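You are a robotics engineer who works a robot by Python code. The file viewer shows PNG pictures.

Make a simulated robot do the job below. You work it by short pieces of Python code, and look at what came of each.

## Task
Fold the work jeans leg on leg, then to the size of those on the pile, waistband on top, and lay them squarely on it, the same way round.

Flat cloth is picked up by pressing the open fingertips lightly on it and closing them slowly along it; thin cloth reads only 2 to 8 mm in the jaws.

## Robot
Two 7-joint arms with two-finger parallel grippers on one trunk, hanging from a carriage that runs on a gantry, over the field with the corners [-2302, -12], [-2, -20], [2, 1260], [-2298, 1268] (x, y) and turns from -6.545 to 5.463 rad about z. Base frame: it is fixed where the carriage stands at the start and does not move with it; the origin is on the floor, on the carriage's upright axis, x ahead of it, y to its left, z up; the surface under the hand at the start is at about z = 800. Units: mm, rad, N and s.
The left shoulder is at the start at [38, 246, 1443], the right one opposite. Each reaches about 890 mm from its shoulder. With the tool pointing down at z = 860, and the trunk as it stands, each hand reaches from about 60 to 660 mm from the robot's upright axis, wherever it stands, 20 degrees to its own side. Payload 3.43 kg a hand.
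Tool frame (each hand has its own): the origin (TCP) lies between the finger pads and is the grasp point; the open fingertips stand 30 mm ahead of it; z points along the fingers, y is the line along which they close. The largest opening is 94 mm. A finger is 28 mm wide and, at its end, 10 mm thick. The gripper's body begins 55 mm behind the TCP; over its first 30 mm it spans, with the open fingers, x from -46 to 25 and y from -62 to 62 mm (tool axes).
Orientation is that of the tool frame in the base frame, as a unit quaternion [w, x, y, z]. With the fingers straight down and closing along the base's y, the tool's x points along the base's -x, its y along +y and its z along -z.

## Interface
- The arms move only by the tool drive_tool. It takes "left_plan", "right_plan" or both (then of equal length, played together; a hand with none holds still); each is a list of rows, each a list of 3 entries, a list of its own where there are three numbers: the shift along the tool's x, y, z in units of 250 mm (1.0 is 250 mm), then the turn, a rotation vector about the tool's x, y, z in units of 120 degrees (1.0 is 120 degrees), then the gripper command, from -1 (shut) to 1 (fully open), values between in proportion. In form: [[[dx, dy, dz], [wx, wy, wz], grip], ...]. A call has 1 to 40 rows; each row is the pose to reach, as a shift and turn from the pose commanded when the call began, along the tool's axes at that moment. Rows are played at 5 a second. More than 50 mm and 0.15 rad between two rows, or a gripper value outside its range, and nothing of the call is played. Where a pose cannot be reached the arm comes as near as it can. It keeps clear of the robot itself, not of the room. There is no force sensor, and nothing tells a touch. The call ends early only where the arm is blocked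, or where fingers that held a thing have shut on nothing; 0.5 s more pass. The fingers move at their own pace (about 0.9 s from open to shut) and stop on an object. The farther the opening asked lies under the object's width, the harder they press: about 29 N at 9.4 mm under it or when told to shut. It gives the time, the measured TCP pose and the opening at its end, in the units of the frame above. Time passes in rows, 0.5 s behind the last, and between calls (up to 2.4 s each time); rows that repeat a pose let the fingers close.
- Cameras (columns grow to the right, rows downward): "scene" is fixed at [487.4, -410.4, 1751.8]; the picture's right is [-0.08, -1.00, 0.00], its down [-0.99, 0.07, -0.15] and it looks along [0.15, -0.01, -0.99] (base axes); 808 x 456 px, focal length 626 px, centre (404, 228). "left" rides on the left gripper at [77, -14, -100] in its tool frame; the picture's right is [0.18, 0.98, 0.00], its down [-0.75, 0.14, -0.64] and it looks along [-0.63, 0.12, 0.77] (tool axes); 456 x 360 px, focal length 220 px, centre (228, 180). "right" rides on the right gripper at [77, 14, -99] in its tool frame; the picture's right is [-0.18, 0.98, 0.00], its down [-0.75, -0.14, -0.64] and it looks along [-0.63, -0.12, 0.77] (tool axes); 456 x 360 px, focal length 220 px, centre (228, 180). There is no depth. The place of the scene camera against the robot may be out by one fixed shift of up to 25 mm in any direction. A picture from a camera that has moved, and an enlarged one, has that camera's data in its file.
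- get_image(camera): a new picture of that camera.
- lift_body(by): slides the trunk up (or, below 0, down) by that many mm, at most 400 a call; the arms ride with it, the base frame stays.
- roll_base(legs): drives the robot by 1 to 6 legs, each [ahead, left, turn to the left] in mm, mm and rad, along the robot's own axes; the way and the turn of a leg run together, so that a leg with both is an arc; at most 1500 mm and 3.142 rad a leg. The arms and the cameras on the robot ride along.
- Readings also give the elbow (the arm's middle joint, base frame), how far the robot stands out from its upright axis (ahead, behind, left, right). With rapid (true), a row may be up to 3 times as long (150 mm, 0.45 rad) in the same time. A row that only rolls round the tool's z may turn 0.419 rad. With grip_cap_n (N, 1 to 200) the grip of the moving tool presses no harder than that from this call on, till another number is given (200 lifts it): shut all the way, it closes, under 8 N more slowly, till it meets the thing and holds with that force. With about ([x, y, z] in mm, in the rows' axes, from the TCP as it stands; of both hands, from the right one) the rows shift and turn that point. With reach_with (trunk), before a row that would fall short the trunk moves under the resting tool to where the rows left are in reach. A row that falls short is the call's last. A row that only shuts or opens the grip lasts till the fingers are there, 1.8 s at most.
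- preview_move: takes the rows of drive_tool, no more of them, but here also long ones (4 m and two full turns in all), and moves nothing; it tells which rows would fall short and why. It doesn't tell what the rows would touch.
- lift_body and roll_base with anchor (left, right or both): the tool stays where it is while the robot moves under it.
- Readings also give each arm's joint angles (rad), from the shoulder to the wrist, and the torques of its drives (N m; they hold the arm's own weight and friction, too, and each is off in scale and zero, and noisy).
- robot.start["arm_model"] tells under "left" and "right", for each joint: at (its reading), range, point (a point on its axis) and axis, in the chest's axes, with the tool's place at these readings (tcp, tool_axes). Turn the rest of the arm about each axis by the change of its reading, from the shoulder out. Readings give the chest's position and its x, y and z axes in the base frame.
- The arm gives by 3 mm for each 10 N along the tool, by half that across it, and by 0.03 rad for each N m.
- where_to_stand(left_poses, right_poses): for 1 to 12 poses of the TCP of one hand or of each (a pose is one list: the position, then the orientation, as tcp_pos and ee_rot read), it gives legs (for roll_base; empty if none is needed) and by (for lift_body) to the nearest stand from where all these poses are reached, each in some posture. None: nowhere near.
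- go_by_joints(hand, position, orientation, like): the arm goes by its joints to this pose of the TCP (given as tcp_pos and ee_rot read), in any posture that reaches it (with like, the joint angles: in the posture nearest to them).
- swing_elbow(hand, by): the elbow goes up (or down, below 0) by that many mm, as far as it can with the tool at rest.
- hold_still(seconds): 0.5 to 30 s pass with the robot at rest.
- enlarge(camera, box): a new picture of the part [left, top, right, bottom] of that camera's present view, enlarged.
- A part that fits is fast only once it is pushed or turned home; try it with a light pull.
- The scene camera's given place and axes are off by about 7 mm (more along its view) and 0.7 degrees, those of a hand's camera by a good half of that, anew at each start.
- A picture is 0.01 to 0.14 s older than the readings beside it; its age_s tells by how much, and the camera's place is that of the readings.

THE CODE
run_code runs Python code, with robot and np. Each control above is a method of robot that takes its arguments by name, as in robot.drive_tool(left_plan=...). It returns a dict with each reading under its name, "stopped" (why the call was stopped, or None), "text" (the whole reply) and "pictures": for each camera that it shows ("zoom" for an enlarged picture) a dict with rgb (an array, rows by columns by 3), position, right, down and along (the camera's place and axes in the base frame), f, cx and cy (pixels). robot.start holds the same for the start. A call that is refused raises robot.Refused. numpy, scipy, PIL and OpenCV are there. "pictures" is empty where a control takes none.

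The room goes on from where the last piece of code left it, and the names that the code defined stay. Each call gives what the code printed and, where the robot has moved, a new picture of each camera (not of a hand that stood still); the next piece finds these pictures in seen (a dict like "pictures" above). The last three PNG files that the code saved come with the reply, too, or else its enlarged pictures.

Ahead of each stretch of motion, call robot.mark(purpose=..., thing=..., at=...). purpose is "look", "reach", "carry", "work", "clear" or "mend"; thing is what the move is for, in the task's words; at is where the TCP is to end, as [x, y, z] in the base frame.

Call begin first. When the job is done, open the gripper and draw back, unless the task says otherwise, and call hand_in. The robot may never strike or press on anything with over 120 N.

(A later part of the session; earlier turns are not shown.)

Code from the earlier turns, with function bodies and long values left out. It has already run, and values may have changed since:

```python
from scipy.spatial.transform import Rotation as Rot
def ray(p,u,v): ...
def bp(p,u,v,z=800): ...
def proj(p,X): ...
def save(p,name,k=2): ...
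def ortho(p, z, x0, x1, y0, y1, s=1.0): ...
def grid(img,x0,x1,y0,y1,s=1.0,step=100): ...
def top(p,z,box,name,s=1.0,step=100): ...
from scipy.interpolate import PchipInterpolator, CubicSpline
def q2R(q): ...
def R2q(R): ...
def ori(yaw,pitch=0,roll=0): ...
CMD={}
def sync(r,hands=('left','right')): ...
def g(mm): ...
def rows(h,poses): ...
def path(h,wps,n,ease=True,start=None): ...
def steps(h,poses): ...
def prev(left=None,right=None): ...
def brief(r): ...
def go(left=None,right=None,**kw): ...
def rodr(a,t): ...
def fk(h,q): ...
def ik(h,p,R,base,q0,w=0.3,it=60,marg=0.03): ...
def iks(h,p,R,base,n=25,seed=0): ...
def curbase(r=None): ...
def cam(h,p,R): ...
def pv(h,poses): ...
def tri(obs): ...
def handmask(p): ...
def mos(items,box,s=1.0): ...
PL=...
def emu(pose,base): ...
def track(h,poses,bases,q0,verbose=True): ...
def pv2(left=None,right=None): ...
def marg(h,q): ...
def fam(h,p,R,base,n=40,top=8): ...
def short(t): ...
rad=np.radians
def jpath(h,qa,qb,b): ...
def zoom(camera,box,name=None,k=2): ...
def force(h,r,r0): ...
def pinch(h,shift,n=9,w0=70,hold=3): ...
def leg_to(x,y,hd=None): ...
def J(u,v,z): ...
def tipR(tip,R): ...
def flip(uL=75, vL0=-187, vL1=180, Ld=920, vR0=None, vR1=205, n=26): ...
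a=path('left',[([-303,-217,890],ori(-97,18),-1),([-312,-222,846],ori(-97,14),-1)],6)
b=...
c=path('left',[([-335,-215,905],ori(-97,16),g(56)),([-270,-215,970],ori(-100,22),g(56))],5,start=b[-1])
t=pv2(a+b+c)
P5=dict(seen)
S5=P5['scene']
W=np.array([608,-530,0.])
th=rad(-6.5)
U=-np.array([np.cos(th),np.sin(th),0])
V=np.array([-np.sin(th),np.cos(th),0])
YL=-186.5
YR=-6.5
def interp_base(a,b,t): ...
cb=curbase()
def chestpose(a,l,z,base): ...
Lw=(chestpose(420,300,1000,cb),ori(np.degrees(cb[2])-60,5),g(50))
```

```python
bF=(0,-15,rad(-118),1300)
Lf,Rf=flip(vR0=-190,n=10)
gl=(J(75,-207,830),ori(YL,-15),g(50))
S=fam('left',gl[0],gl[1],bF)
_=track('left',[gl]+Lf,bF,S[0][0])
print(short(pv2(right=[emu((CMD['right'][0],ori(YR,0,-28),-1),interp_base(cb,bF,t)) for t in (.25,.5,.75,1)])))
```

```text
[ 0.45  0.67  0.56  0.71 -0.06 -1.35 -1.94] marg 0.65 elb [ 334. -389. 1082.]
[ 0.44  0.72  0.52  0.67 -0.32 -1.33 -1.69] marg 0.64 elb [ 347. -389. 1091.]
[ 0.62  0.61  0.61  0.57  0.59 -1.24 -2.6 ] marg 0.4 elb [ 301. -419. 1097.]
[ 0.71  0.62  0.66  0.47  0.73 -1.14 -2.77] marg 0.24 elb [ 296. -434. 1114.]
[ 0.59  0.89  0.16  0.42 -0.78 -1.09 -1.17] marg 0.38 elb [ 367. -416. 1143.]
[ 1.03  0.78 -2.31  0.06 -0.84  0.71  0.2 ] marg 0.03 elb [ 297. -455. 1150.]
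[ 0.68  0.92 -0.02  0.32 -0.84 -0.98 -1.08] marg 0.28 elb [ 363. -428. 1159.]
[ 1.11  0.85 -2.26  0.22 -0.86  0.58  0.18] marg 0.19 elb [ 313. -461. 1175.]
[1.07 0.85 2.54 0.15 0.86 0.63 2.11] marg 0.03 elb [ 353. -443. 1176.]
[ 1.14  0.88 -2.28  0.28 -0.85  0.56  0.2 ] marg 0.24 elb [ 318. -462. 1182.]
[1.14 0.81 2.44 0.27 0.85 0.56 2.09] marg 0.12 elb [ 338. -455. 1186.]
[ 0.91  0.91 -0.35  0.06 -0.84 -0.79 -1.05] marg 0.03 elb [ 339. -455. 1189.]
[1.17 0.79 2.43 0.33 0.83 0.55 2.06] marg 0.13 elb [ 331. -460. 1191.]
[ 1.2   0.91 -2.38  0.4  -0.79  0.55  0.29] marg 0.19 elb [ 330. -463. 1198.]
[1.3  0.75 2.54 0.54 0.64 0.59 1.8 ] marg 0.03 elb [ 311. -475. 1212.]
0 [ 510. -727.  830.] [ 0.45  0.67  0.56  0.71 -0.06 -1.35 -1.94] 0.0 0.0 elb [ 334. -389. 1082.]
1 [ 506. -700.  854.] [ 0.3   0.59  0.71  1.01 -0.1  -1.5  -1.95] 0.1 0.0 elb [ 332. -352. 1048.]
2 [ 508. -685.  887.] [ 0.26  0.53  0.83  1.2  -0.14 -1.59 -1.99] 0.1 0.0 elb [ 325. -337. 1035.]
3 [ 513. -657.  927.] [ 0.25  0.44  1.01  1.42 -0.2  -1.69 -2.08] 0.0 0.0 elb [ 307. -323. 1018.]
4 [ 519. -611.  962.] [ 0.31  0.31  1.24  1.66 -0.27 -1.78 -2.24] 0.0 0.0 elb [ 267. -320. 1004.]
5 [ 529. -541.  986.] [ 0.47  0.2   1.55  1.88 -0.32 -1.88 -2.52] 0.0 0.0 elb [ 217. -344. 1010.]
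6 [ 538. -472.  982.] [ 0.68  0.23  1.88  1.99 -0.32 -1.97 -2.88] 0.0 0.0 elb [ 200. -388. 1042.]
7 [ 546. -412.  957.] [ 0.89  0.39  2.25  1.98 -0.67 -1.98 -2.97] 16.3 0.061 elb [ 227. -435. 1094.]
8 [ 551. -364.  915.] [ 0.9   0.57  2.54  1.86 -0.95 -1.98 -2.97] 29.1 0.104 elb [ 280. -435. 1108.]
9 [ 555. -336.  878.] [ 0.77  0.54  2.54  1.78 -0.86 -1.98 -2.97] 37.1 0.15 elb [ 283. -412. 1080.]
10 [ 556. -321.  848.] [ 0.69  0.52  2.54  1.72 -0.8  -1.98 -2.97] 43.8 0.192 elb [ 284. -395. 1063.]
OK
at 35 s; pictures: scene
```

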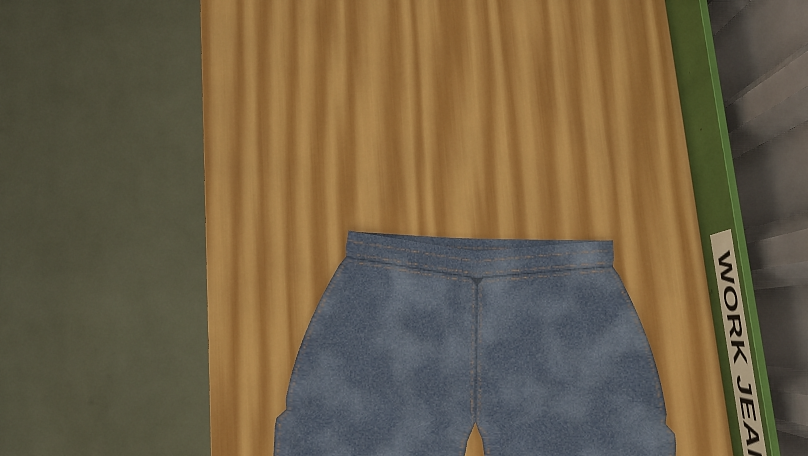

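```python
hd0=np.degrees(cb[2])
def tochest(p,base): return Rot.from_euler('z',-base[2]).apply(np.array(p,float)-[base[0],base[1],0])
bF=(0,-15,rad(-112),1295)
pre=(J(75,-207,900),ori(YR,15),g(50)); print(tochest(pre[0],bF))
for v1,o1 in [((350,110,980),(-20,20,20)),((400,80,980),(-20,20,10)),((420,60,980),(-10,25,0)),((350,110,940),(-20,20,20)),((380,110,980),(0,25,0)),((400,100,980),(-39,20,25)),((450,60,980),(-39,30,20))]:
    Lp=path('left',[(chestpose(*v1,cb),ori(hd0+o1[0],o1[1],o1[2]),g(50)),(chestpose(480,380,980,cb),ori(hd0+45,15),g(50))],14)
    print(v1,o1,short(pv2(left=Lp)))
```

```text
[469.25325833 739.69623904 900.        ]
(350, 110, 980) (-20, 20, 20) OK
(400, 80, 980) (-20, 20, 10) OK
(420, 60, 980) (-10, 25, 0) OK
(350, 110, 940) (-20, 20, 20) OK
(380, 110, 980) (0, 25, 0) OK
(400, 100, 980) (-39, 20, 25) OK
(450, 60, 980) (-39, 30, 20) OK
at 35 s; pictures: scene
```

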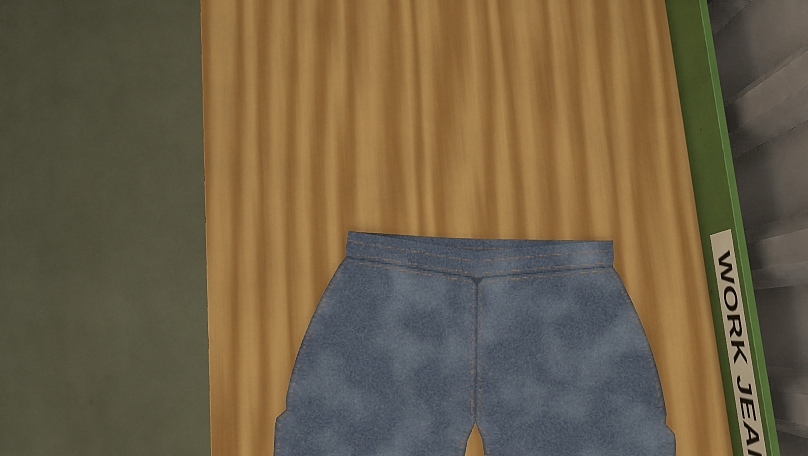

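```python
def fold_rows(keysL,keysR,n,uL=75,Ld=920,ease=True):
    """keys: rows of (v, z_tip, roll, pitch) for each hand, same count; the right hand's u follows from the taut length"""
    KL=np.array(keysL,float); KR=np.array(keysR,float)
    d=np.maximum(np.linalg.norm(np.diff(KL[:,:2],axis=0),axis=1),np.linalg.norm(np.diff(KR[:,:2],axis=0),axis=1)); s=np.r_[0,np.cumsum(d)]; s/=s[-1]
    t=np.arange(1,n+1)/n
    if ease: t=0.5*t+0.5*(3*t**2-2*t**3)
    A=PchipInterpolator(s,KL)(t); B=PchipInterpolator(s,KR)(t)
    Ls=np.interp(t,[0,1],[Ld[0],Ld[1]]) if np.ndim(Ld) else np.full(n,Ld)
    Lp=[];Rp=[]
    for a,b,L_ in zip(A,B,Ls):
        uR=uL+np.sqrt(L_**2-(a[0]-b[0])**2-(a[1]-b[1])**2)
        RL=ori(YR,a[3],a[2]); RR=ori(YR,b[3],b[2])
        Lp.append((tipR(J(uL,a[0],a[1]),RL),RL,-1)); Rp.append((tipR(J(uR,b[0],b[1]),RR),RR,-1))
    return Lp,Rp
def uv(p): d=np.array(p,float)-W; return np.array([d@U,d@V,p[2]]).round(1)
def tip(h): return CMD[h][0]+CMD[h][1].apply([0,0,30])
print(uv(tip('right')))
for hd,cz in [(-108,1285),(-114,1295),(-120,1300)]:
    bF=(0,-15,rad(hd),cz); bG=(0,-15+175,rad(hd),cz)
    hold=(CMD['right'][0],ori(YR,0,-28),-1)
    La=path('left',[(chestpose(400,100,980,cb),ori(hd0-20,20,10),g(50)),(chestpose(480,380,980,cb),ori(hd0+45,15),g(50))],5)
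    gl=(J(75,-207,830),ori(YR,15),g(50))
    Lb=[emu((J(95,-150,920),ori(YR-15,15),g(50)),bF),emu((J(75,-207,870),ori(YR,15),g(50)),bF),emu(gl,bF),emu(gl,bF)]
    Ra=[hold]*5+[emu(hold,interp_base(cb,bF,t)) for t in (.25,.5,.75,1)]
    L1_,R1_=fold_rows([(-190,801,0,15),(-165,880,-10,15),(-85,960,-30,15)],[(-190,935,-28,0),(-150,970,-35,0),(-60,1010,-45,0)],8)
    L3_,R3_=fold_rows([(90,960,-30,15),(150,900,-42,12),(182,825,-48,10)],[(115,1010,-45,0),(185,925,-48,0),(236,835,-48,0)],8)
    print(hd,cz,pv2(La+Lb+[emu(p,bF) for p in L1_]+[emu(p,bG) for p in L3_],Ra+[emu(p,bF) for p in R1_]+[emu(p,bG) for p in R3_]))
```

```text
[ 944.4 -188.4  969.9]
-108 1285 every row is in reach
-114 1295 every row is in reach
-120 1300 every row is in reach
at 35 s; pictures: scene
```

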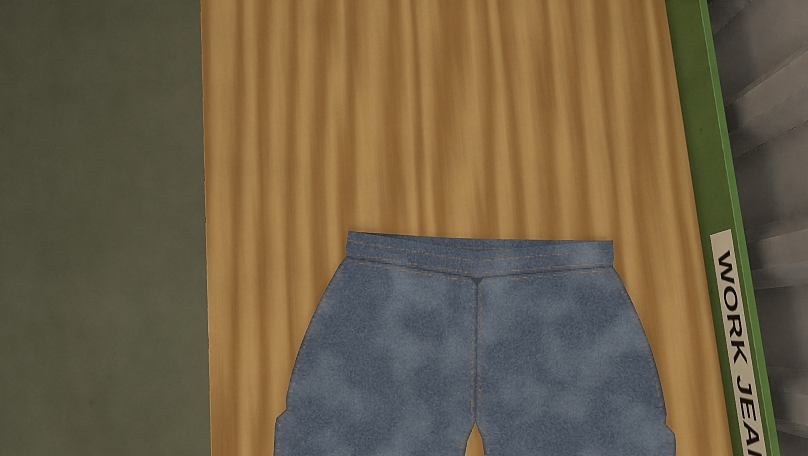

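```python
bF=(-3,-13,rad(-114),1295)
Rh=ori(YR,0,-28); hold=(tipR(tip('right')+U*8+[0,0,10],Rh),Rh,-1)
La=path('left',[(chestpose(400,100,985,cb),ori(hd0-20,20,10),g(52)),(chestpose(480,400,990,cb),ori(hd0+50,15),g(50))],15)
Ra=path('right',[hold],15)
t=pv2(La,Ra); print(t,steps('left',La))
if 'every row' in t:
    robot.mark(purpose="reach", thing="work jeans (far side of the waist)", at=J(75,-207,830).tolist())
    r=go(La,Ra)
    lg=leg_to(bF[0],bF[1],bF[2]); print(lg)
    r=robot.roll_base(legs=[lg],anchor='right'); sync(r); brief(r); print(r['text'][-300:])
```

```text
every row is in reach (np.float64(36.1), 0.141)
t 38.9 stopped None base [-447.7, 57.2, -1.013] chest [-446.3, 60.3, 1335.8]
left [146.3, -137.0, 990.3] cmd [ 145.7 -138.3  990. ] dang 0.004 w 50.0 elbow [-72.0, 148.0, 1028.0] 
   q [0.171, 0.358, -0.024, 1.899, 0.459, -1.929, 0.445] 
   tq [11.1, 6.54, 4.21, 7.12, -0.1, 0.34, -0.04]
right [-356.9, -595.0, 1006.5] cmd [-358.  -595.4 1006.4] dang 0.003 w 6.8 elbow [-612.0, -292.0, 1053.0] 
   q [0.454, 0.269, -0.307, 1.653, -0.073, -1.721, -0.593] 
   tq [18.87, 2.62, 4.51, 9.8, 0.45, 0.12, -0.04]
EXTRA ["left joints allow a turn about the tool's z of: [0.175, -2.793]", "right joints allow a turn about the tool's z of: [4.538, -3.316]"]
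[105.0187049600093, 456.6919176605516, -0.9766753472735359]
t 49.2 stopped None base [1.7, -4.7, -1.971] chest [-1.3, -2.7, 1335.8]
left [174.1, -602.1, 990.2] cmd [ 174.1 -602.1  990.2] dang 0.0 w 50.0 elbow [284.0, -261.0, 1028.0] 
   q [0.171, 0.358, -0.024, 1.899, 0.459, -1.929, 0.445] 
   tq [10.32, 6.84, 3.91, 7.14, 0.07, 0.41, -0.04]
right [-350.1, -592.9, 1006.1] cmd [-350.1 -592.9 1006.1] dang 0.0 w 6.8 elbow [-302.0, -164.0, 1084.0] 
   q [0.642, -0.084, -0.148, 1.274, -0.536, -1.412, -1.15] 
   tq [23.24, -2.56, 1.18, 10.58, 0.36, 0.47, -0.03]
ow: [-302.0, -164.0, 1084.0]
trunk travel left (down, up): [-489.0, 292.0]
robot x, y, heading: [1.7, -4.7, -1.971]
stands out: [710.0, 90.0, 440.0, 310.0]
chest position: [-1.3, -2.7, 1335.8]
chest axes: [[-0.3938, -0.9192, -0.0001], [0.9192, -0.3938, -0.0001], [0.0, -0.0002, 1.0]]
cut short: leg 1
at 49 s; pictures: scene, right, left
```

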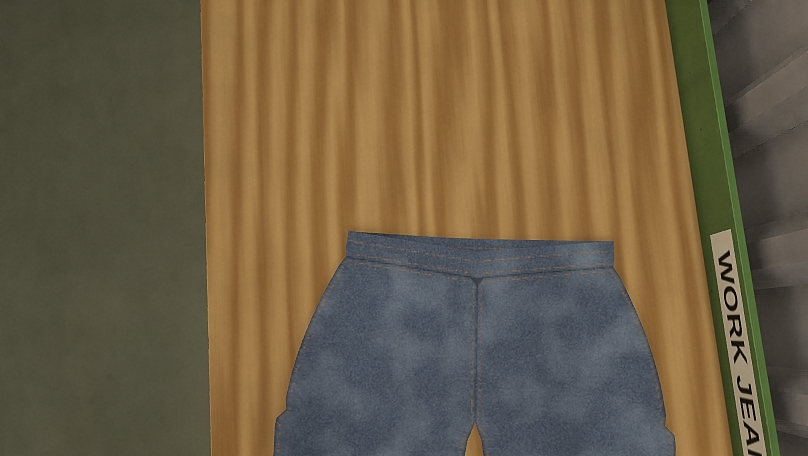

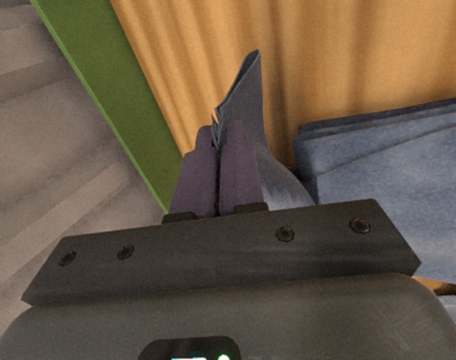

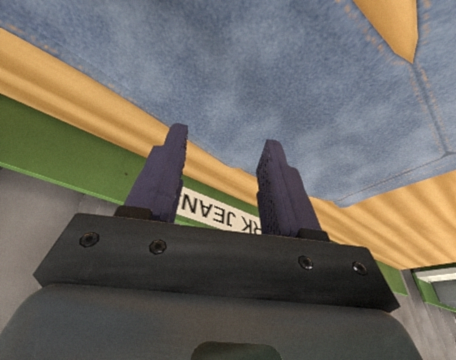

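```python
P6=dict(seen)
print('crotch L',bp(P6['left'],414,64,806).round(),'S',bp(P6['scene'],474,421,806).round())
print('yoke L',bp(P6['left'],449,153,806).round(),'S',bp(P6['scene'],476,280,806).round())
robot.mark(purpose="reach", thing="work jeans (far side of the waist)", at=J(75,-207,830).tolist())
r=robot.lift_body(by=-42); sync(r)
pre=(J(80,-203,880),ori(YR,15),g(48))
Lp=path('left',[(J(220,-170,925),ori(-30,15),g(50)),pre],13)
t=pv2(Lp+[(J(75,-207,828),ori(YR,15),g(48))]); print(t,steps('left',Lp))
if 'every row' in t: r=go(Lp)
```

```text
crotch L [ 352. -502.  806.] S [ 340. -502.  806.]
yoke L [ 559. -523.  806.] S [ 544. -524.  806.]
every row is in reach (np.float64(35.0), 0.098)
t 54.6 stopped None base [1.7, -4.7, -1.971] chest [-1.2, -2.9, 1293.7]
left [505.6, -721.8, 879.2] cmd [ 505.5 -722.6  880. ] dang 0.003 w 47.0 elbow [319.0, -391.0, 1096.0] 
   q [0.661, 0.599, 0.394, 0.7, 0.489, -1.431, 0.698] 
   tq [13.73, 14.54, 1.35, 7.63, 0.13, 0.22, -0.09]
right [-349.7, -593.0, 964.3] cmd [-349.8 -593.5  964.9] dang 0.002 w 6.8 elbow [-302.0, -164.0, 1042.0] 
   q [0.642, -0.084, -0.148, 1.274, -0.539, -1.414, -1.147] 
   tq [22.47, -2.61, 0.66, 10.54, 0.27, 0.56, -0.03]
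EXTRA ["left joints allow a turn about the tool's z of: [5.061, -2.793]"]
at 55 s; pictures: scene, right, left
```

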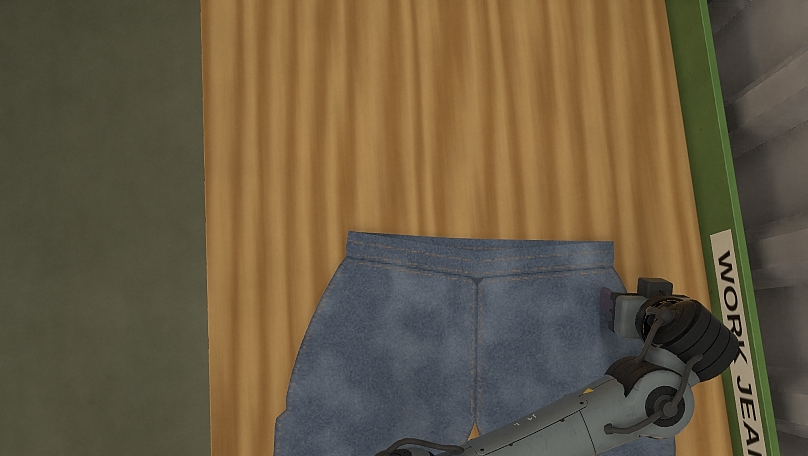

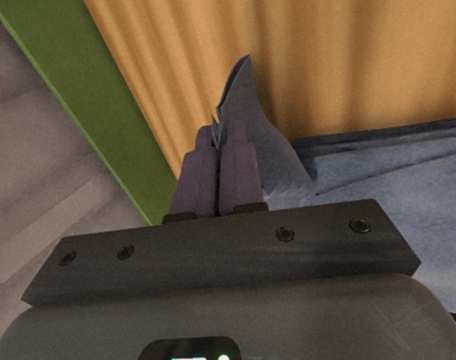

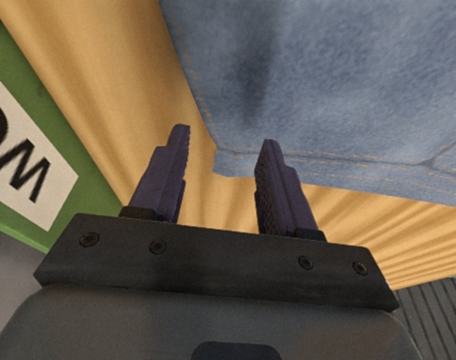

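```python
P7=dict(seen); L7=P7['left']
for n,q in dict(wf=(213,172),bf=(217,147),e1=(197,110),e2=(180,60),e3=(161,0),yoke=(428,165)).items(): print(n,bp(L7,*q,806).round(),uv(bp(L7,*q,806)))
print(tri([(L7,428,165),(P6['left'],449,153),(P6['scene'],476,280)]))
top(L7,806,(400,700,-850,-500),'a.png',2.5,50)
```

```text
wf [ 603. -736.  806.] [ -18.4 -205.4  806. ]
bf [ 562. -733.  806.] [  22.7 -206.6  806. ]
e1 [ 521. -750.  806.] [  62.  -228.7  806. ]
e2 [ 481. -760.  806.] [ 100.1 -242.6  806. ]
e3 [ 449. -767.  806.] [ 131.  -253.1  806. ]
yoke [ 563. -519.  806.] [ 45.5   5.6 806. ]
(array([ 549.8, -525.1,  812. ]), [[8.8, -4.7], [-1.2, 0.8], [1.1, -4.1]])
at 55 s; pictures: a.png
```

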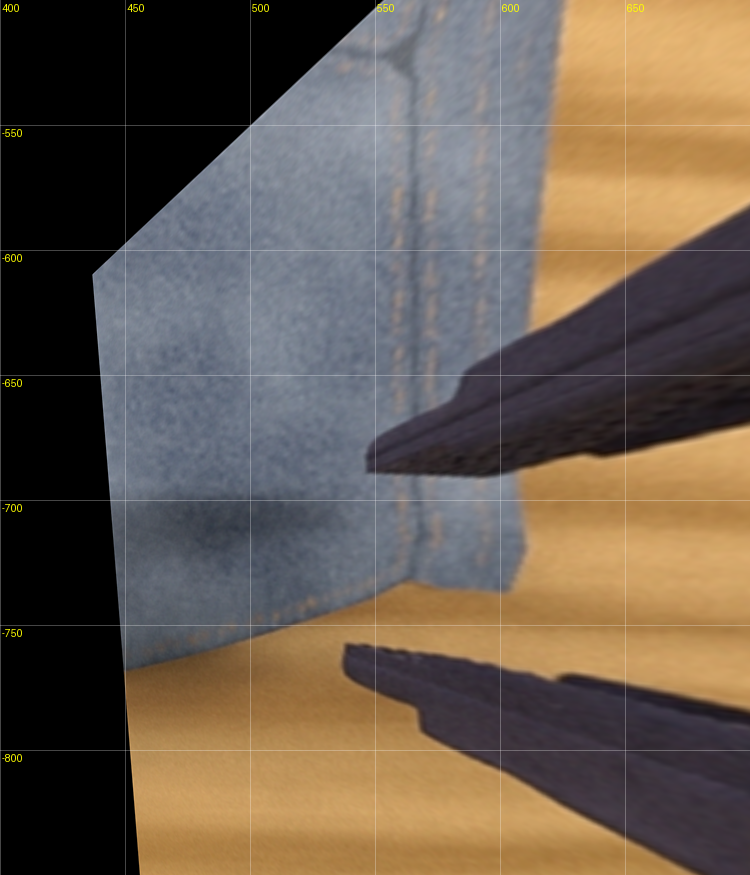

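```python
W=np.array([619,-530,0.])
RL=ori(1,12); tp=np.array([517,-733,800.5]); pg=tipR(tp,RL); print(pg,uv(tp))
a=path('left',[(pg+[0,0,14],RL,g(47)),(pg,RL,g(47))],6)
t=pv2(a); print(t)
if 'every row' in t:
    robot.mark(purpose="reach", thing="work jeans (far side of the waist)", at=pg.tolist())
    r0=r; r=go(a); print(force('left',r,r0))
    zl=zoom('left',[130,70,340,236],'zl.png')
```

```text
[ 510.76359925 -733.10885678  829.84442802] [  78.4 -213.2  800.5]
left hand would fall short: row 5, 6 (row 5: the arm is stretched; short by 6.0 mm and 0.0 rad; the last pose is in reach with the trunk moved by -50.0 mm; with reach_with the robot looks for a place from which the rows are in reach)
at 55 s; pictures: scene
```

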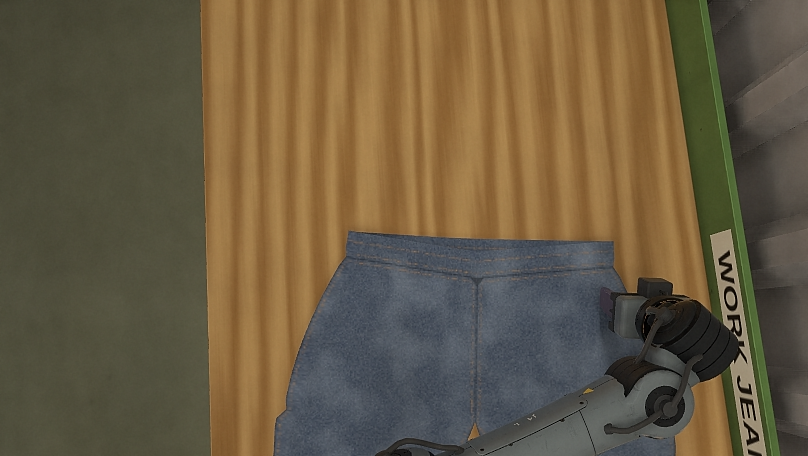

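```python
robot.mark(purpose="reach", thing="work jeans (far side of the waist)", at=pg.tolist())
r=robot.lift_body(by=-28,anchor='right'); sync(r); brief(r)
RL=ori(0,14); tp=np.array([517,-733,801.0]); pg=tipR(tp,RL)
a=path('left',[(pg+[0,0,11],RL,g(47)),(pg,RL,g(47))],5)
t=pv2(a); print(t)
if 'every row' in t:
    r0=r; r=go(a); print(force('left',r,r0))
    zl=zoom('left',[130,70,340,236],'zl.png')
```

```text
t 55.8 stopped None base [1.7, -4.7, -1.971] chest [-1.2, -3.0, 1265.3]
left [505.5, -722.6, 851.8] cmd [ 505.5 -722.6  851.8] dang 0.0 w 47.0 elbow [318.0, -392.0, 1068.0] 
   q [0.665, 0.599, 0.393, 0.696, 0.496, -1.431, 0.693] 
   tq [13.52, 13.42, 0.85, 7.58, 0.21, 0.34, 0.02]
right [-349.9, -592.9, 965.1] cmd [-349.9 -592.9  965.1] dang 0.0 w 6.8 elbow [-296.0, -173.0, 1020.0] 
   q [0.665, -0.115, -0.103, 1.311, -0.572, -1.487, -1.148] 
   tq [22.14, -2.64, -0.14, 9.91, 0.4, 0.58, 0.01]
every row is in reach
t 57.6 stopped None base [1.7, -4.7, -1.971] chest [-1.0, -3.3, 1265.4]
left [509.5, -733.1, 834.4] cmd [ 509.7 -733.   830.1] dang 0.004 w 47.3 elbow [319.0, -419.0, 1112.0] 
   q [0.843, 0.646, 0.351, 0.375, 0.405, -1.29, 0.871] 
   tq [11.15, 9.27, 0.7, 5.33, -0.06, 0.61, -0.11]
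right [-349.4, -593.4, 964.1] cmd [-349.9 -592.9  965.1] dang 0.0 w 6.8 elbow [-296.0, -172.0, 1020.0] 
   q [0.665, -0.113, -0.106, 1.309, -0.571, -1.484, -1.147] 
   tq [22.44, -2.53, 0.29, 9.94, 0.3, 0.41, 0.0]
EXTRA ["left joints allow a turn about the tool's z of: [4.712, -2.094]"]
7.5
at 58 s; pictures: scene, left, zl.png
```

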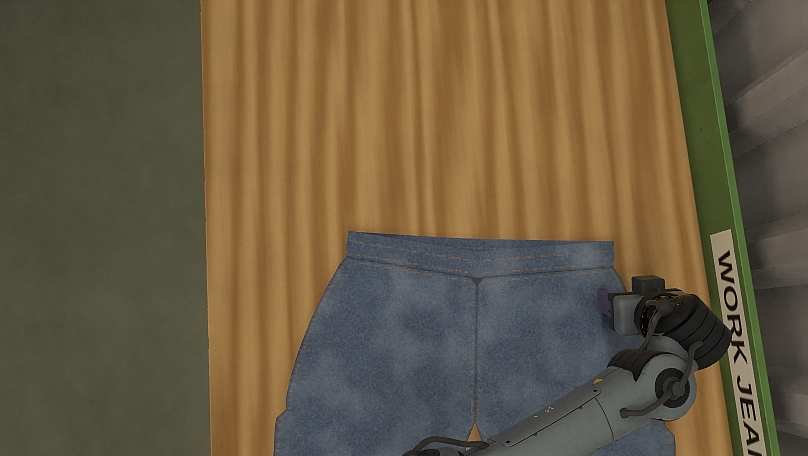

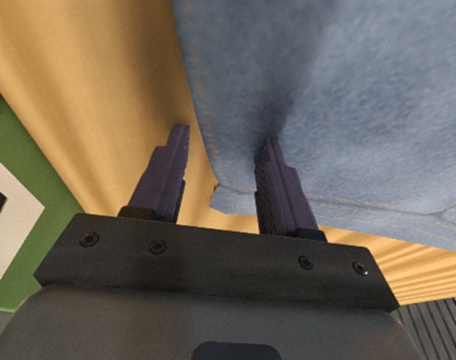

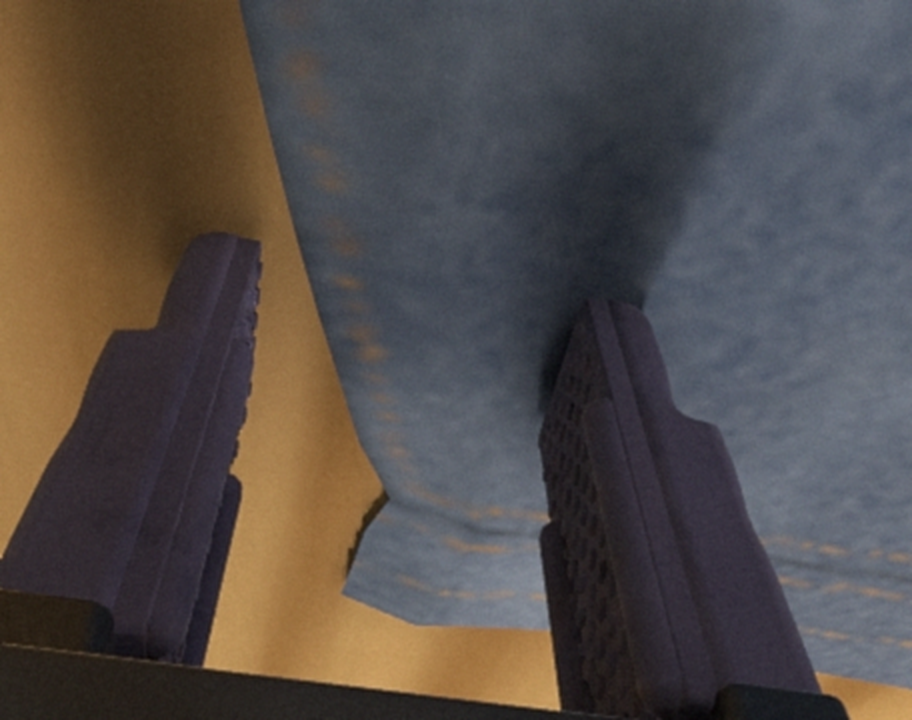

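```python
r=go(pinch('left',[0,16,0.5],n=7,w0=47))
zl=zoom('left',[130,70,340,236],'zl.png'); print(uv(tip('left')),uv(tip('right')))
```

```text
t 59.7 stopped None base [1.7, -4.7, -1.971] chest [-1.0, -4.0, 1265.3]
left [510.2, -720.1, 834.6] cmd [ 509.7 -717.   830.6] dang 0.008 w 2.9 elbow [317.0, -401.0, 1080.0] 
   q [0.719, 0.604, 0.407, 0.571, 0.515, -1.363, 0.771] 
   tq [10.82, 11.54, 0.95, 3.93, 0.31, -0.14, -0.08]
right [-349.4, -594.2, 964.6] cmd [-349.9 -592.9  965.1] dang 0.0 w 6.8 elbow [-296.0, -173.0, 1020.0] 
   q [0.665, -0.115, -0.105, 1.309, -0.571, -1.485, -1.148] 
   tq [22.64, -2.72, 0.32, 10.17, 0.32, 0.51, -0.01]
EXTRA ["left joints allow a turn about the tool's z of: [5.061, -2.443]"]
[  80.2 -197.3  801.5] [ 955.4 -186.3  938.6]
at 60 s; pictures: scene, left, zl.png
```

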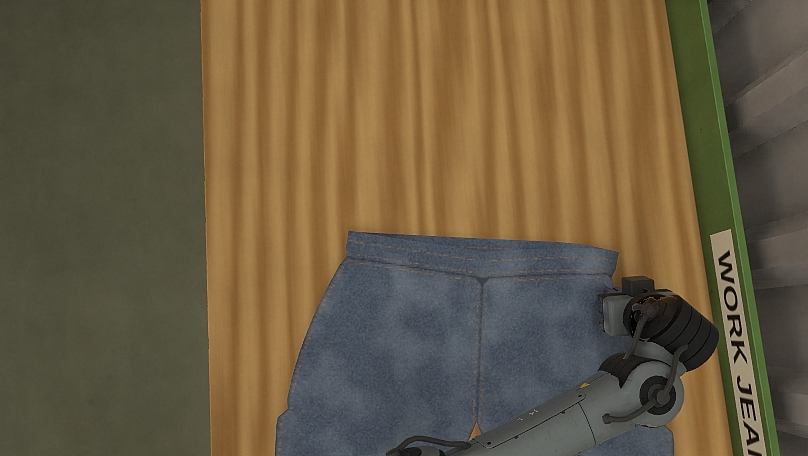

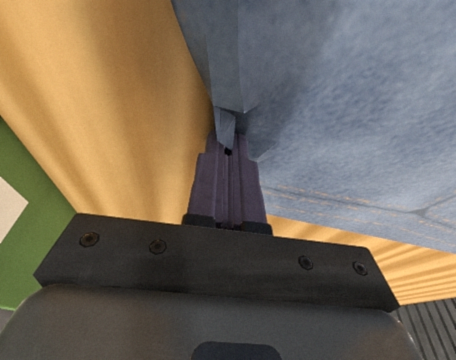

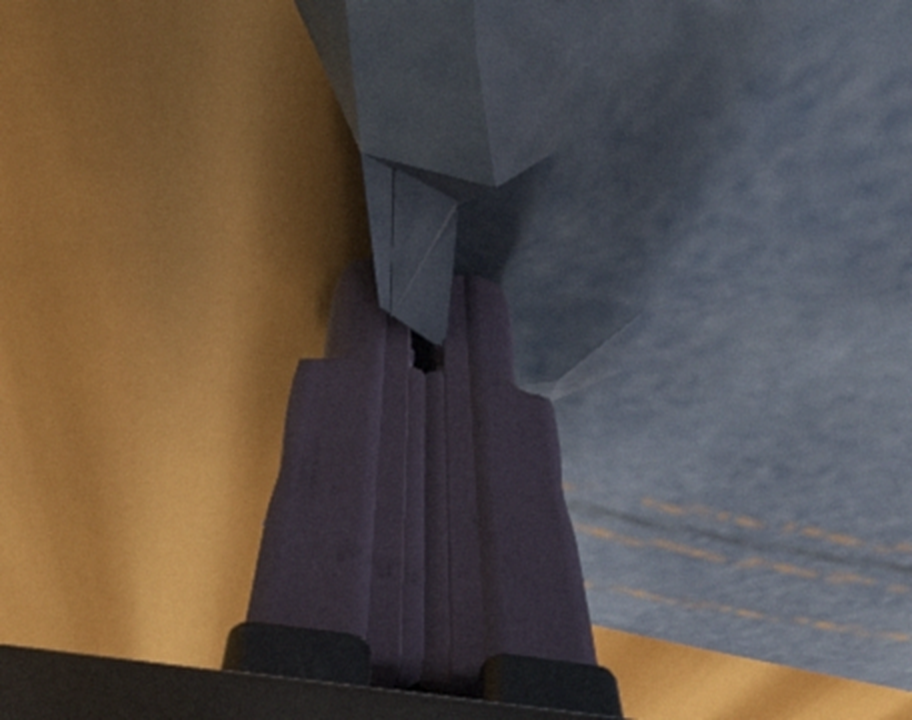

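```python
def fold_rows(keysL,keysR,n,uL=80,ease=True):
    """keysL rows: (v,z_tip,roll,pitch,yaw,length); keysR rows: (v,z_tip,roll,pitch,yaw)"""
    KL=np.array(keysL,float); KR=np.array(keysR,float)
    d=np.maximum(np.linalg.norm(np.diff(KL[:,:2],axis=0),axis=1),np.linalg.norm(np.diff(KR[:,:2],axis=0),axis=1)); s=np.r_[0,np.cumsum(d)]; s/=s[-1]
    t=np.arange(1,n+1)/n
    if ease: t=0.5*t+0.5*(3*t**2-2*t**3)
    A=PchipInterpolator(s,KL)(t); B=PchipInterpolator(s,KR)(t)
    Lp=[];Rp=[]
    for a,b in zip(A,B):
        uR=uL+np.sqrt(a[5]**2-(a[0]-b[0])**2-(a[1]-b[1])**2)
        RL=ori(a[4],a[3],a[2]); RR=ori(b[4],b[3],b[2])
        Lp.append((tipR(J(uL,a[0],a[1]),RL),RL,-1)); Rp.append((tipR(J(uR,b[0],b[1]),RR),RR,-1))
    return Lp,Rp
Lp,Rp=fold_rows([(-197,802,0,14,0,886),(-180,850,-6,14,-2,905),(-140,915,-20,14,-4,920),(-85,955,-32,14,-6,924)],
                [(-186,939,-28,0,-5.5),(-170,965,-33,0,-6),(-125,1000,-42,0,-6.5),(-55,1015,-50,0,-6.5)],14)
t=pv2(Lp,Rp); print(t,steps('left',Lp),steps('right',Rp))
if 'every row' in t:
    robot.mark(purpose="work", thing="work jeans (fold leg on leg)", at=Lp[-1][0].tolist())
    r=go(Lp,Rp)
```

```text
every row is in reach (np.float64(18.9), 0.063) (np.float64(15.4), 0.038)
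t 64.9 stopped None base [1.7, -4.7, -1.971] chest [-1.3, -2.9, 1265.0]
left [524.2, -588.2, 978.8] cmd [ 525.4 -588.9  979.7] dang 0.006 w 2.7 elbow [256.0, -292.0, 966.0] 
   q [0.346, 0.23, 1.047, 1.834, 0.578, -1.67, 0.133] 
   tq [7.29, 15.15, -1.37, 7.48, -0.53, 0.95, 0.06]
right [-379.2, -448.2, 1033.5] cmd [-379.7 -448.4 1034.3] dang 0.002 w 6.7 elbow [-538.0, -26.0, 1116.0] 
   q [0.824, 0.841, -0.808, 2.075, -1.052, -0.831, 0.29] 
   tq [18.21, 5.38, 9.95, 3.54, 1.55, -0.76, -0.05]
EXTRA ["left joints allow a turn about the tool's z of: [4.363, -3.316]", "right joints allow a turn about the tool's z of: [3.142, -3.491]"]
at 65 s; pictures: scene, right, left
```

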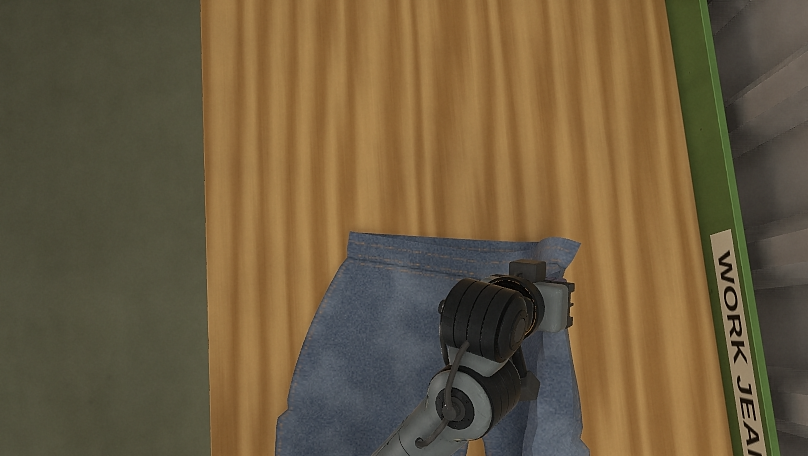

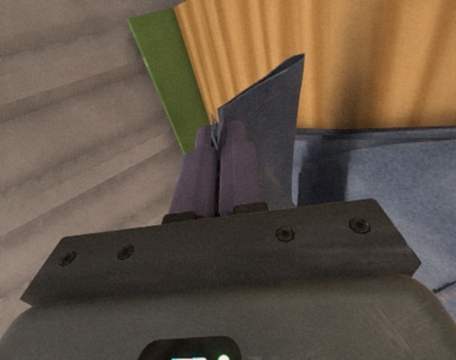

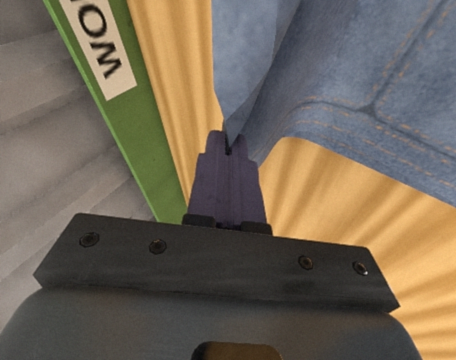

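```python
b=curbase(); d=V*170
robot.mark(purpose="work", thing="work jeans (fold leg on leg)", at=(CMD['left'][0]+d).tolist())
r=robot.roll_base(legs=[leg_to(b[0]-3,b[1]+d[1])]); sync(r)
for h in CMD: CMD[h][2]=-1
brief(r); print(uv(tip('left')),uv(tip('right')))
```

```text
t 67.8 stopped None base [0.1, 165.5, -1.972] chest [-3.1, 164.9, 1265.0]
left [523.1, -420.9, 978.8] cmd [ 523.1 -420.9  978.8] dang 0.0 w 2.7 elbow [252.0, -125.0, 966.0] 
   q [0.353, 0.227, 1.054, 1.833, 0.578, -1.667, 0.126] 
   tq [8.1, 15.06, -0.91, 7.71, -0.68, 1.04, -0.06]
right [-380.9, -280.9, 1033.3] cmd [-380.9 -280.9 1033.3] dang 0.0 w 6.7 elbow [-539.0, 141.0, 1116.0] 
   q [0.824, 0.84, -0.808, 2.073, -1.054, -0.831, 0.288] 
   tq [18.63, 5.72, 10.6, 3.83, 1.42, -0.8, 0.0]
[101.4  81.7 954.1] [1021.6  111.4 1013.9]
at 68 s; pictures: scene, right, left
```

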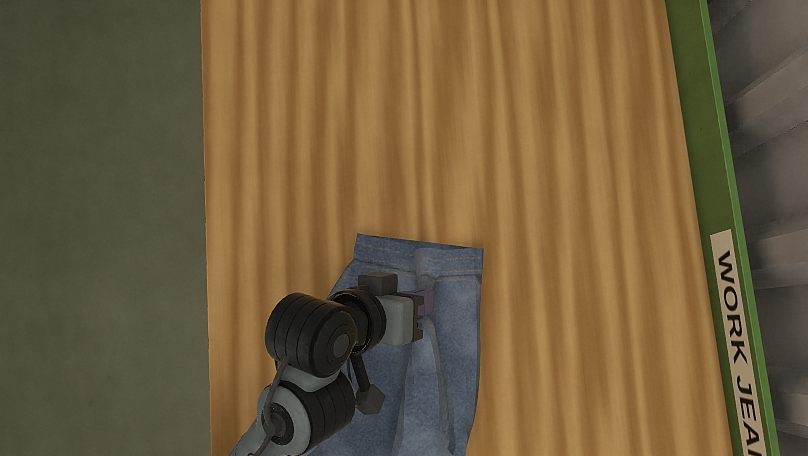

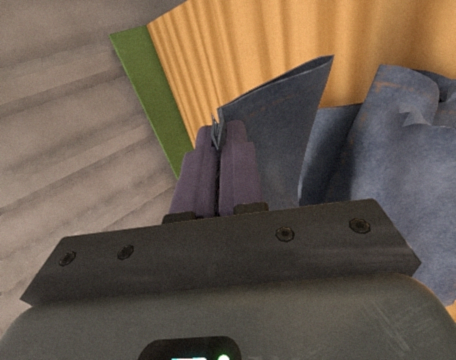

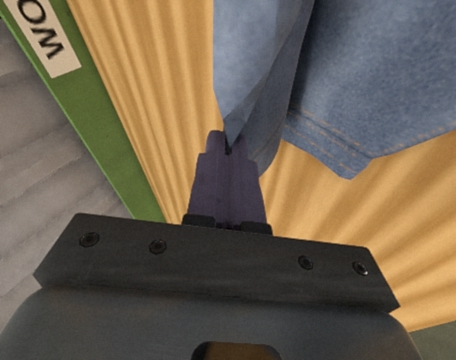

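```python
P8=dict(seen)
zs=zoom('scene',[280,200,540,456],'zs.png',1.5)
OFF=np.array([11,1,0])
for n,q in dict(wn=(357,233),bn=(353,259)).items(): X=bp(P8['scene'],*q,806)+OFF; print(n,X.round(),uv(X))
for n,q in dict(wn=(352,179),bn=(370,159),e=(455,131)).items(): X=bp(P8['left'],*q,806); print(n,X.round(),uv(X))
for n,q,z in [('hem in',(381,65),840),('hem2',(437,80),820),('hem out',(455,85),810),('inner edge',(350,125),845),('outer',(455,302),806)]: X=bp(P8['right'],*q,z); print(n,X.round(),uv(X))
save(P8['right'],'a.png',2); save(P8['left'],'b.png',2)
```

```text
wn [ 640. -348.  806.] [-6.00e-01  1.83e+02  8.06e+02]
bn [ 601. -340.  806.] [ 39.4 187.1 806. ]
wn [ 649. -347.  806.] [ -8.9 185.4 806. ]
bn [ 611. -341.  806.] [ 29.7 186.9 806. ]
e [ 555. -295.  806.] [ 90.6 226.7 806. ]
hem in [-382. -283.  840.] [1022.9  132.1  840. ]
hem2 [-362. -244.  820.] [1007.   172.9  820. ]
hem out [-354. -233.  810.] [1000.6  184.8  810. ]
inner edge [-321. -306.  845.] [959.9 116.5 845. ]
outer [ -52. -163.  806.] [708.4 288.5 806. ]
at 70 s; pictures: zs.png, a.png, b.png
```

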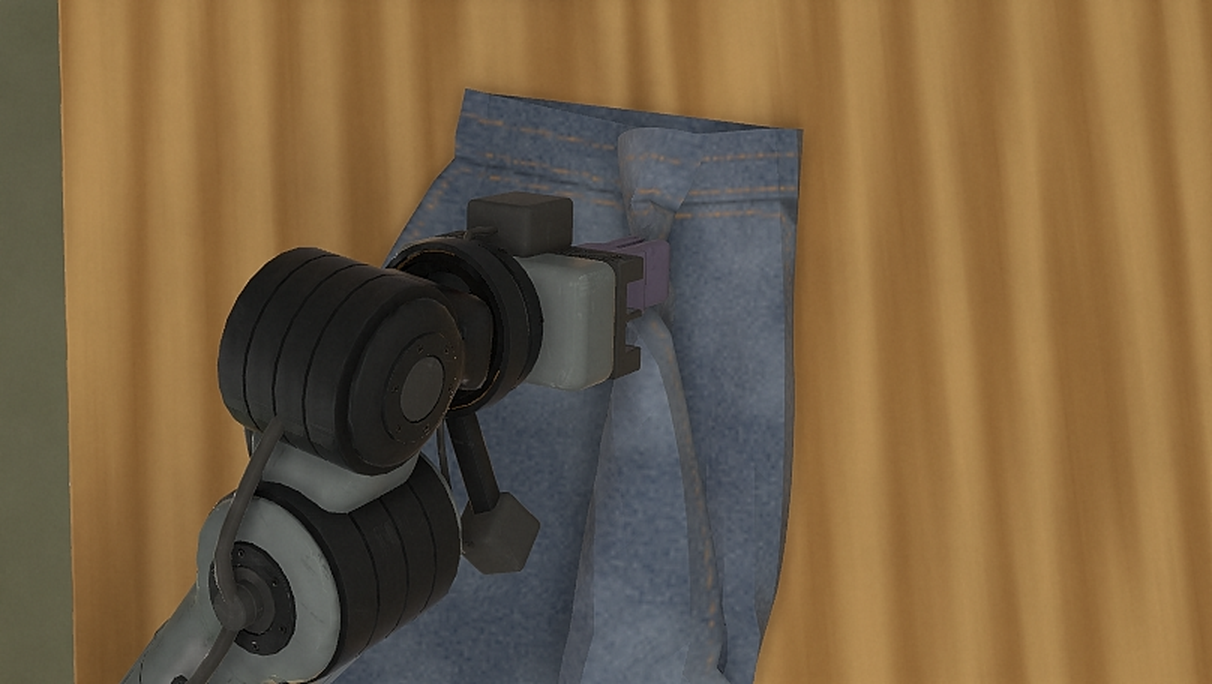

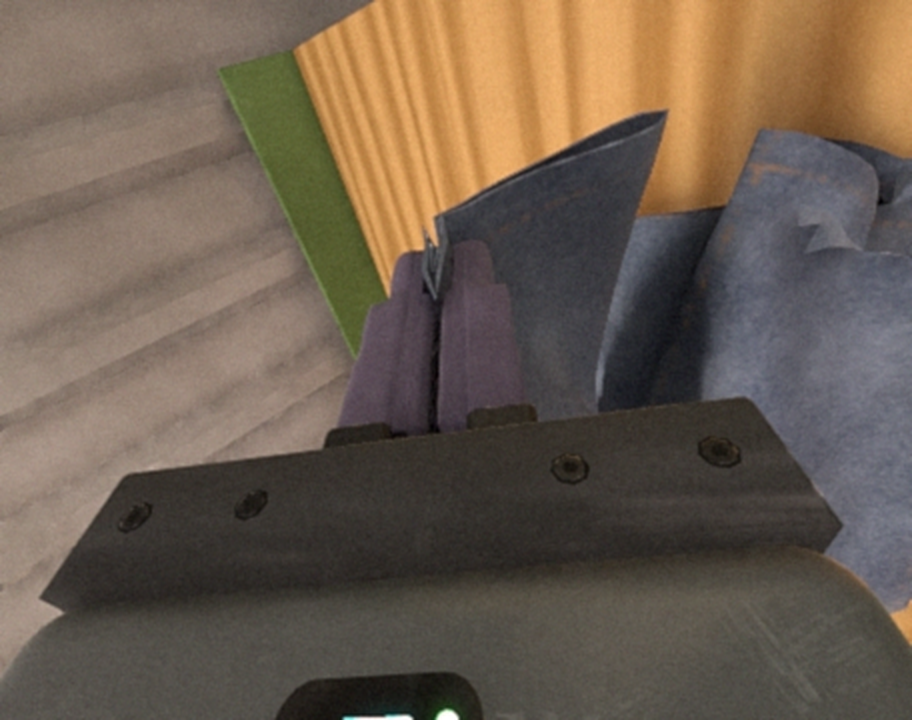

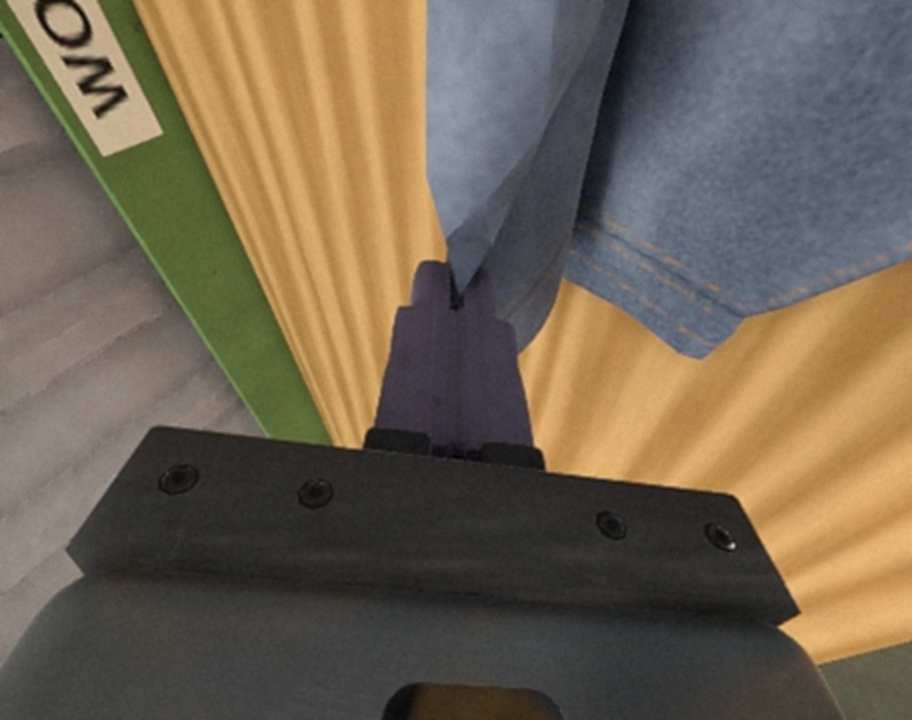

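```python
def fold_rows2(keysL,keysR,n,ease=True):
    """keys rows: (u,v,z_tip,roll,pitch,yaw)"""
    KL=np.array(keysL,float); KR=np.array(keysR,float)
    d=np.maximum(np.linalg.norm(np.diff(KL[:,:3],axis=0),axis=1),np.linalg.norm(np.diff(KR[:,:3],axis=0),axis=1)); s=np.r_[0,np.cumsum(d)]; s/=s[-1]
    t=np.arange(1,n+1)/n
    if ease: t=0.5*t+0.5*(3*t**2-2*t**3)
    out=[]
    for K in (KL,KR):
        A=PchipInterpolator(s,K)(t); out.append([(tipR(J(*a[:3]),ori(a[5],a[4],a[3])),ori(a[5],a[4],a[3]),-1) for a in A])
    print('dist',[round(float(np.linalg.norm(a[0]+a[1].apply([0,0,30])-b[0]-b[1].apply([0,0,30])))) for a,b in zip(*out)])
    return out
Lp,Rp=fold_rows2([(101,82,954,-32,14,-6),(88,112,925,-38,12,-6),(80,150,875,-45,10,-6),(77,177,822,-48,8,-6)],
                 [(1021,111,1014,-50,0,-6.5),(1013,128,972,-50,0,-6.5),(1005,190,908,-50,0,-6.5),(1002,240,832,-48,0,-6.5)],14)
t=pv2(Lp,Rp); print(t,steps('left',Lp),steps('right',Rp))
if 'every row' in t:
    robot.mark(purpose="work", thing="work jeans (fold leg on leg)", at=Lp[-1][0].tolist())
    r=go(Lp,Rp)
```

```text
dist [924, 925, 926, 926, 926, 926, 926, 926, 927, 927, 927, 927, 927, 927]
every row is in reach (np.float64(15.0), 0.035) (np.float64(20.8), 0.008)
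t 73.5 stopped None base [0.1, 165.8, -1.972] chest [-3.0, 165.3, 1265.0]
left [561.7, -322.9, 842.2] cmd [ 562.1 -323.   841.9] dang 0.004 w 2.7 elbow [207.0, -222.0, 1038.0] 
   q [0.836, 0.213, 1.995, 1.705, 0.311, -1.597, -0.641] 
   tq [7.12, 10.39, -6.78, 4.52, -1.03, -0.02, -0.02]
right [-346.8, -156.1, 851.4] cmd [-346.9 -156.   852.1] dang 0.011 w 6.7 elbow [-530.0, 269.0, 1084.0] 
   q [0.314, 1.045, -1.14, 2.162, 0.119, -0.831, -0.522] 
   tq [9.55, 8.62, 6.78, 7.07, 1.38, 0.18, -0.07]
EXTRA ["left joints allow a turn about the tool's z of: [3.665, -4.538]", "right joints allow a turn about the tool's z of: [4.538, -2.618]"]
at 74 s; pictures: scene, right, left
```

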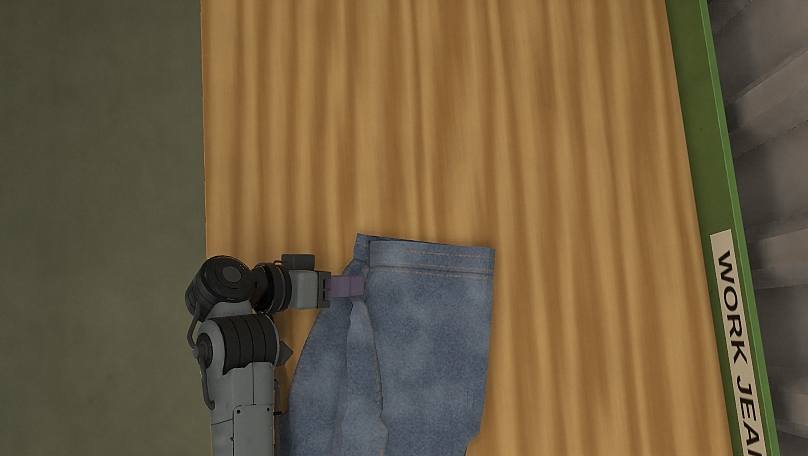

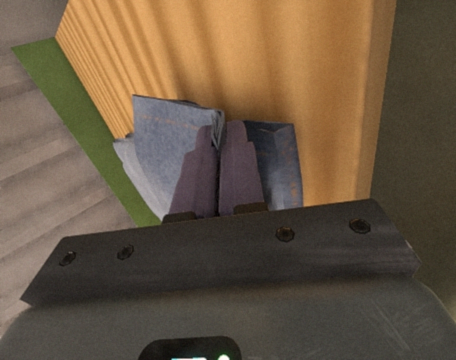

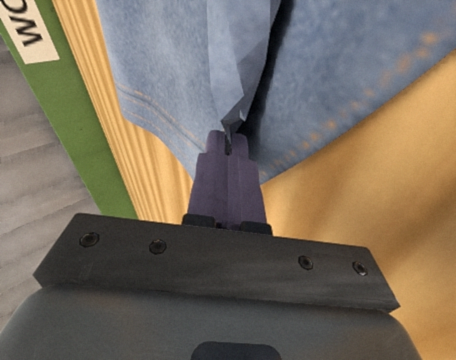

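```python
P9=dict(seen)
zs=zoom('scene',[260,200,540,456],'zs.png',1.5)
zr=zoom('right',[90,60,330,250],'zr.png')
for n,q in dict(wn=(357,233),fold=(495,248),fold2=(480,432),flap=(386,428),ridge=(340,430),flap2=(378,370),ridge2=(347,370),nearedge=(280,430)).items(): X=bp(P9['scene'],*q,815)+OFF; print(n,X.round(),uv(X))
```

```text
wn [ 639. -349.  815.] [7.000e-01 1.823e+02 8.150e+02]
fold [ 600. -555.  815.] [ 15.6 -26.4 815. ]
fold2 [ 336. -507.  815.] [283.4  -9.1 815. ]
flap [ 352. -372.  815.] [283.  126.5 815. ]
ridge [ 354. -306.  815.] [288.3 192.7 815. ]
flap2 [ 435. -366.  815.] [201.7 141.7 815. ]
ridge2 [ 438. -321.  815.] [203.4 187.  815. ]
nearedge [ 361. -220.  815.] [291.5 279.2 815. ]
at 74 s; pictures: zs.png, zr.png
```

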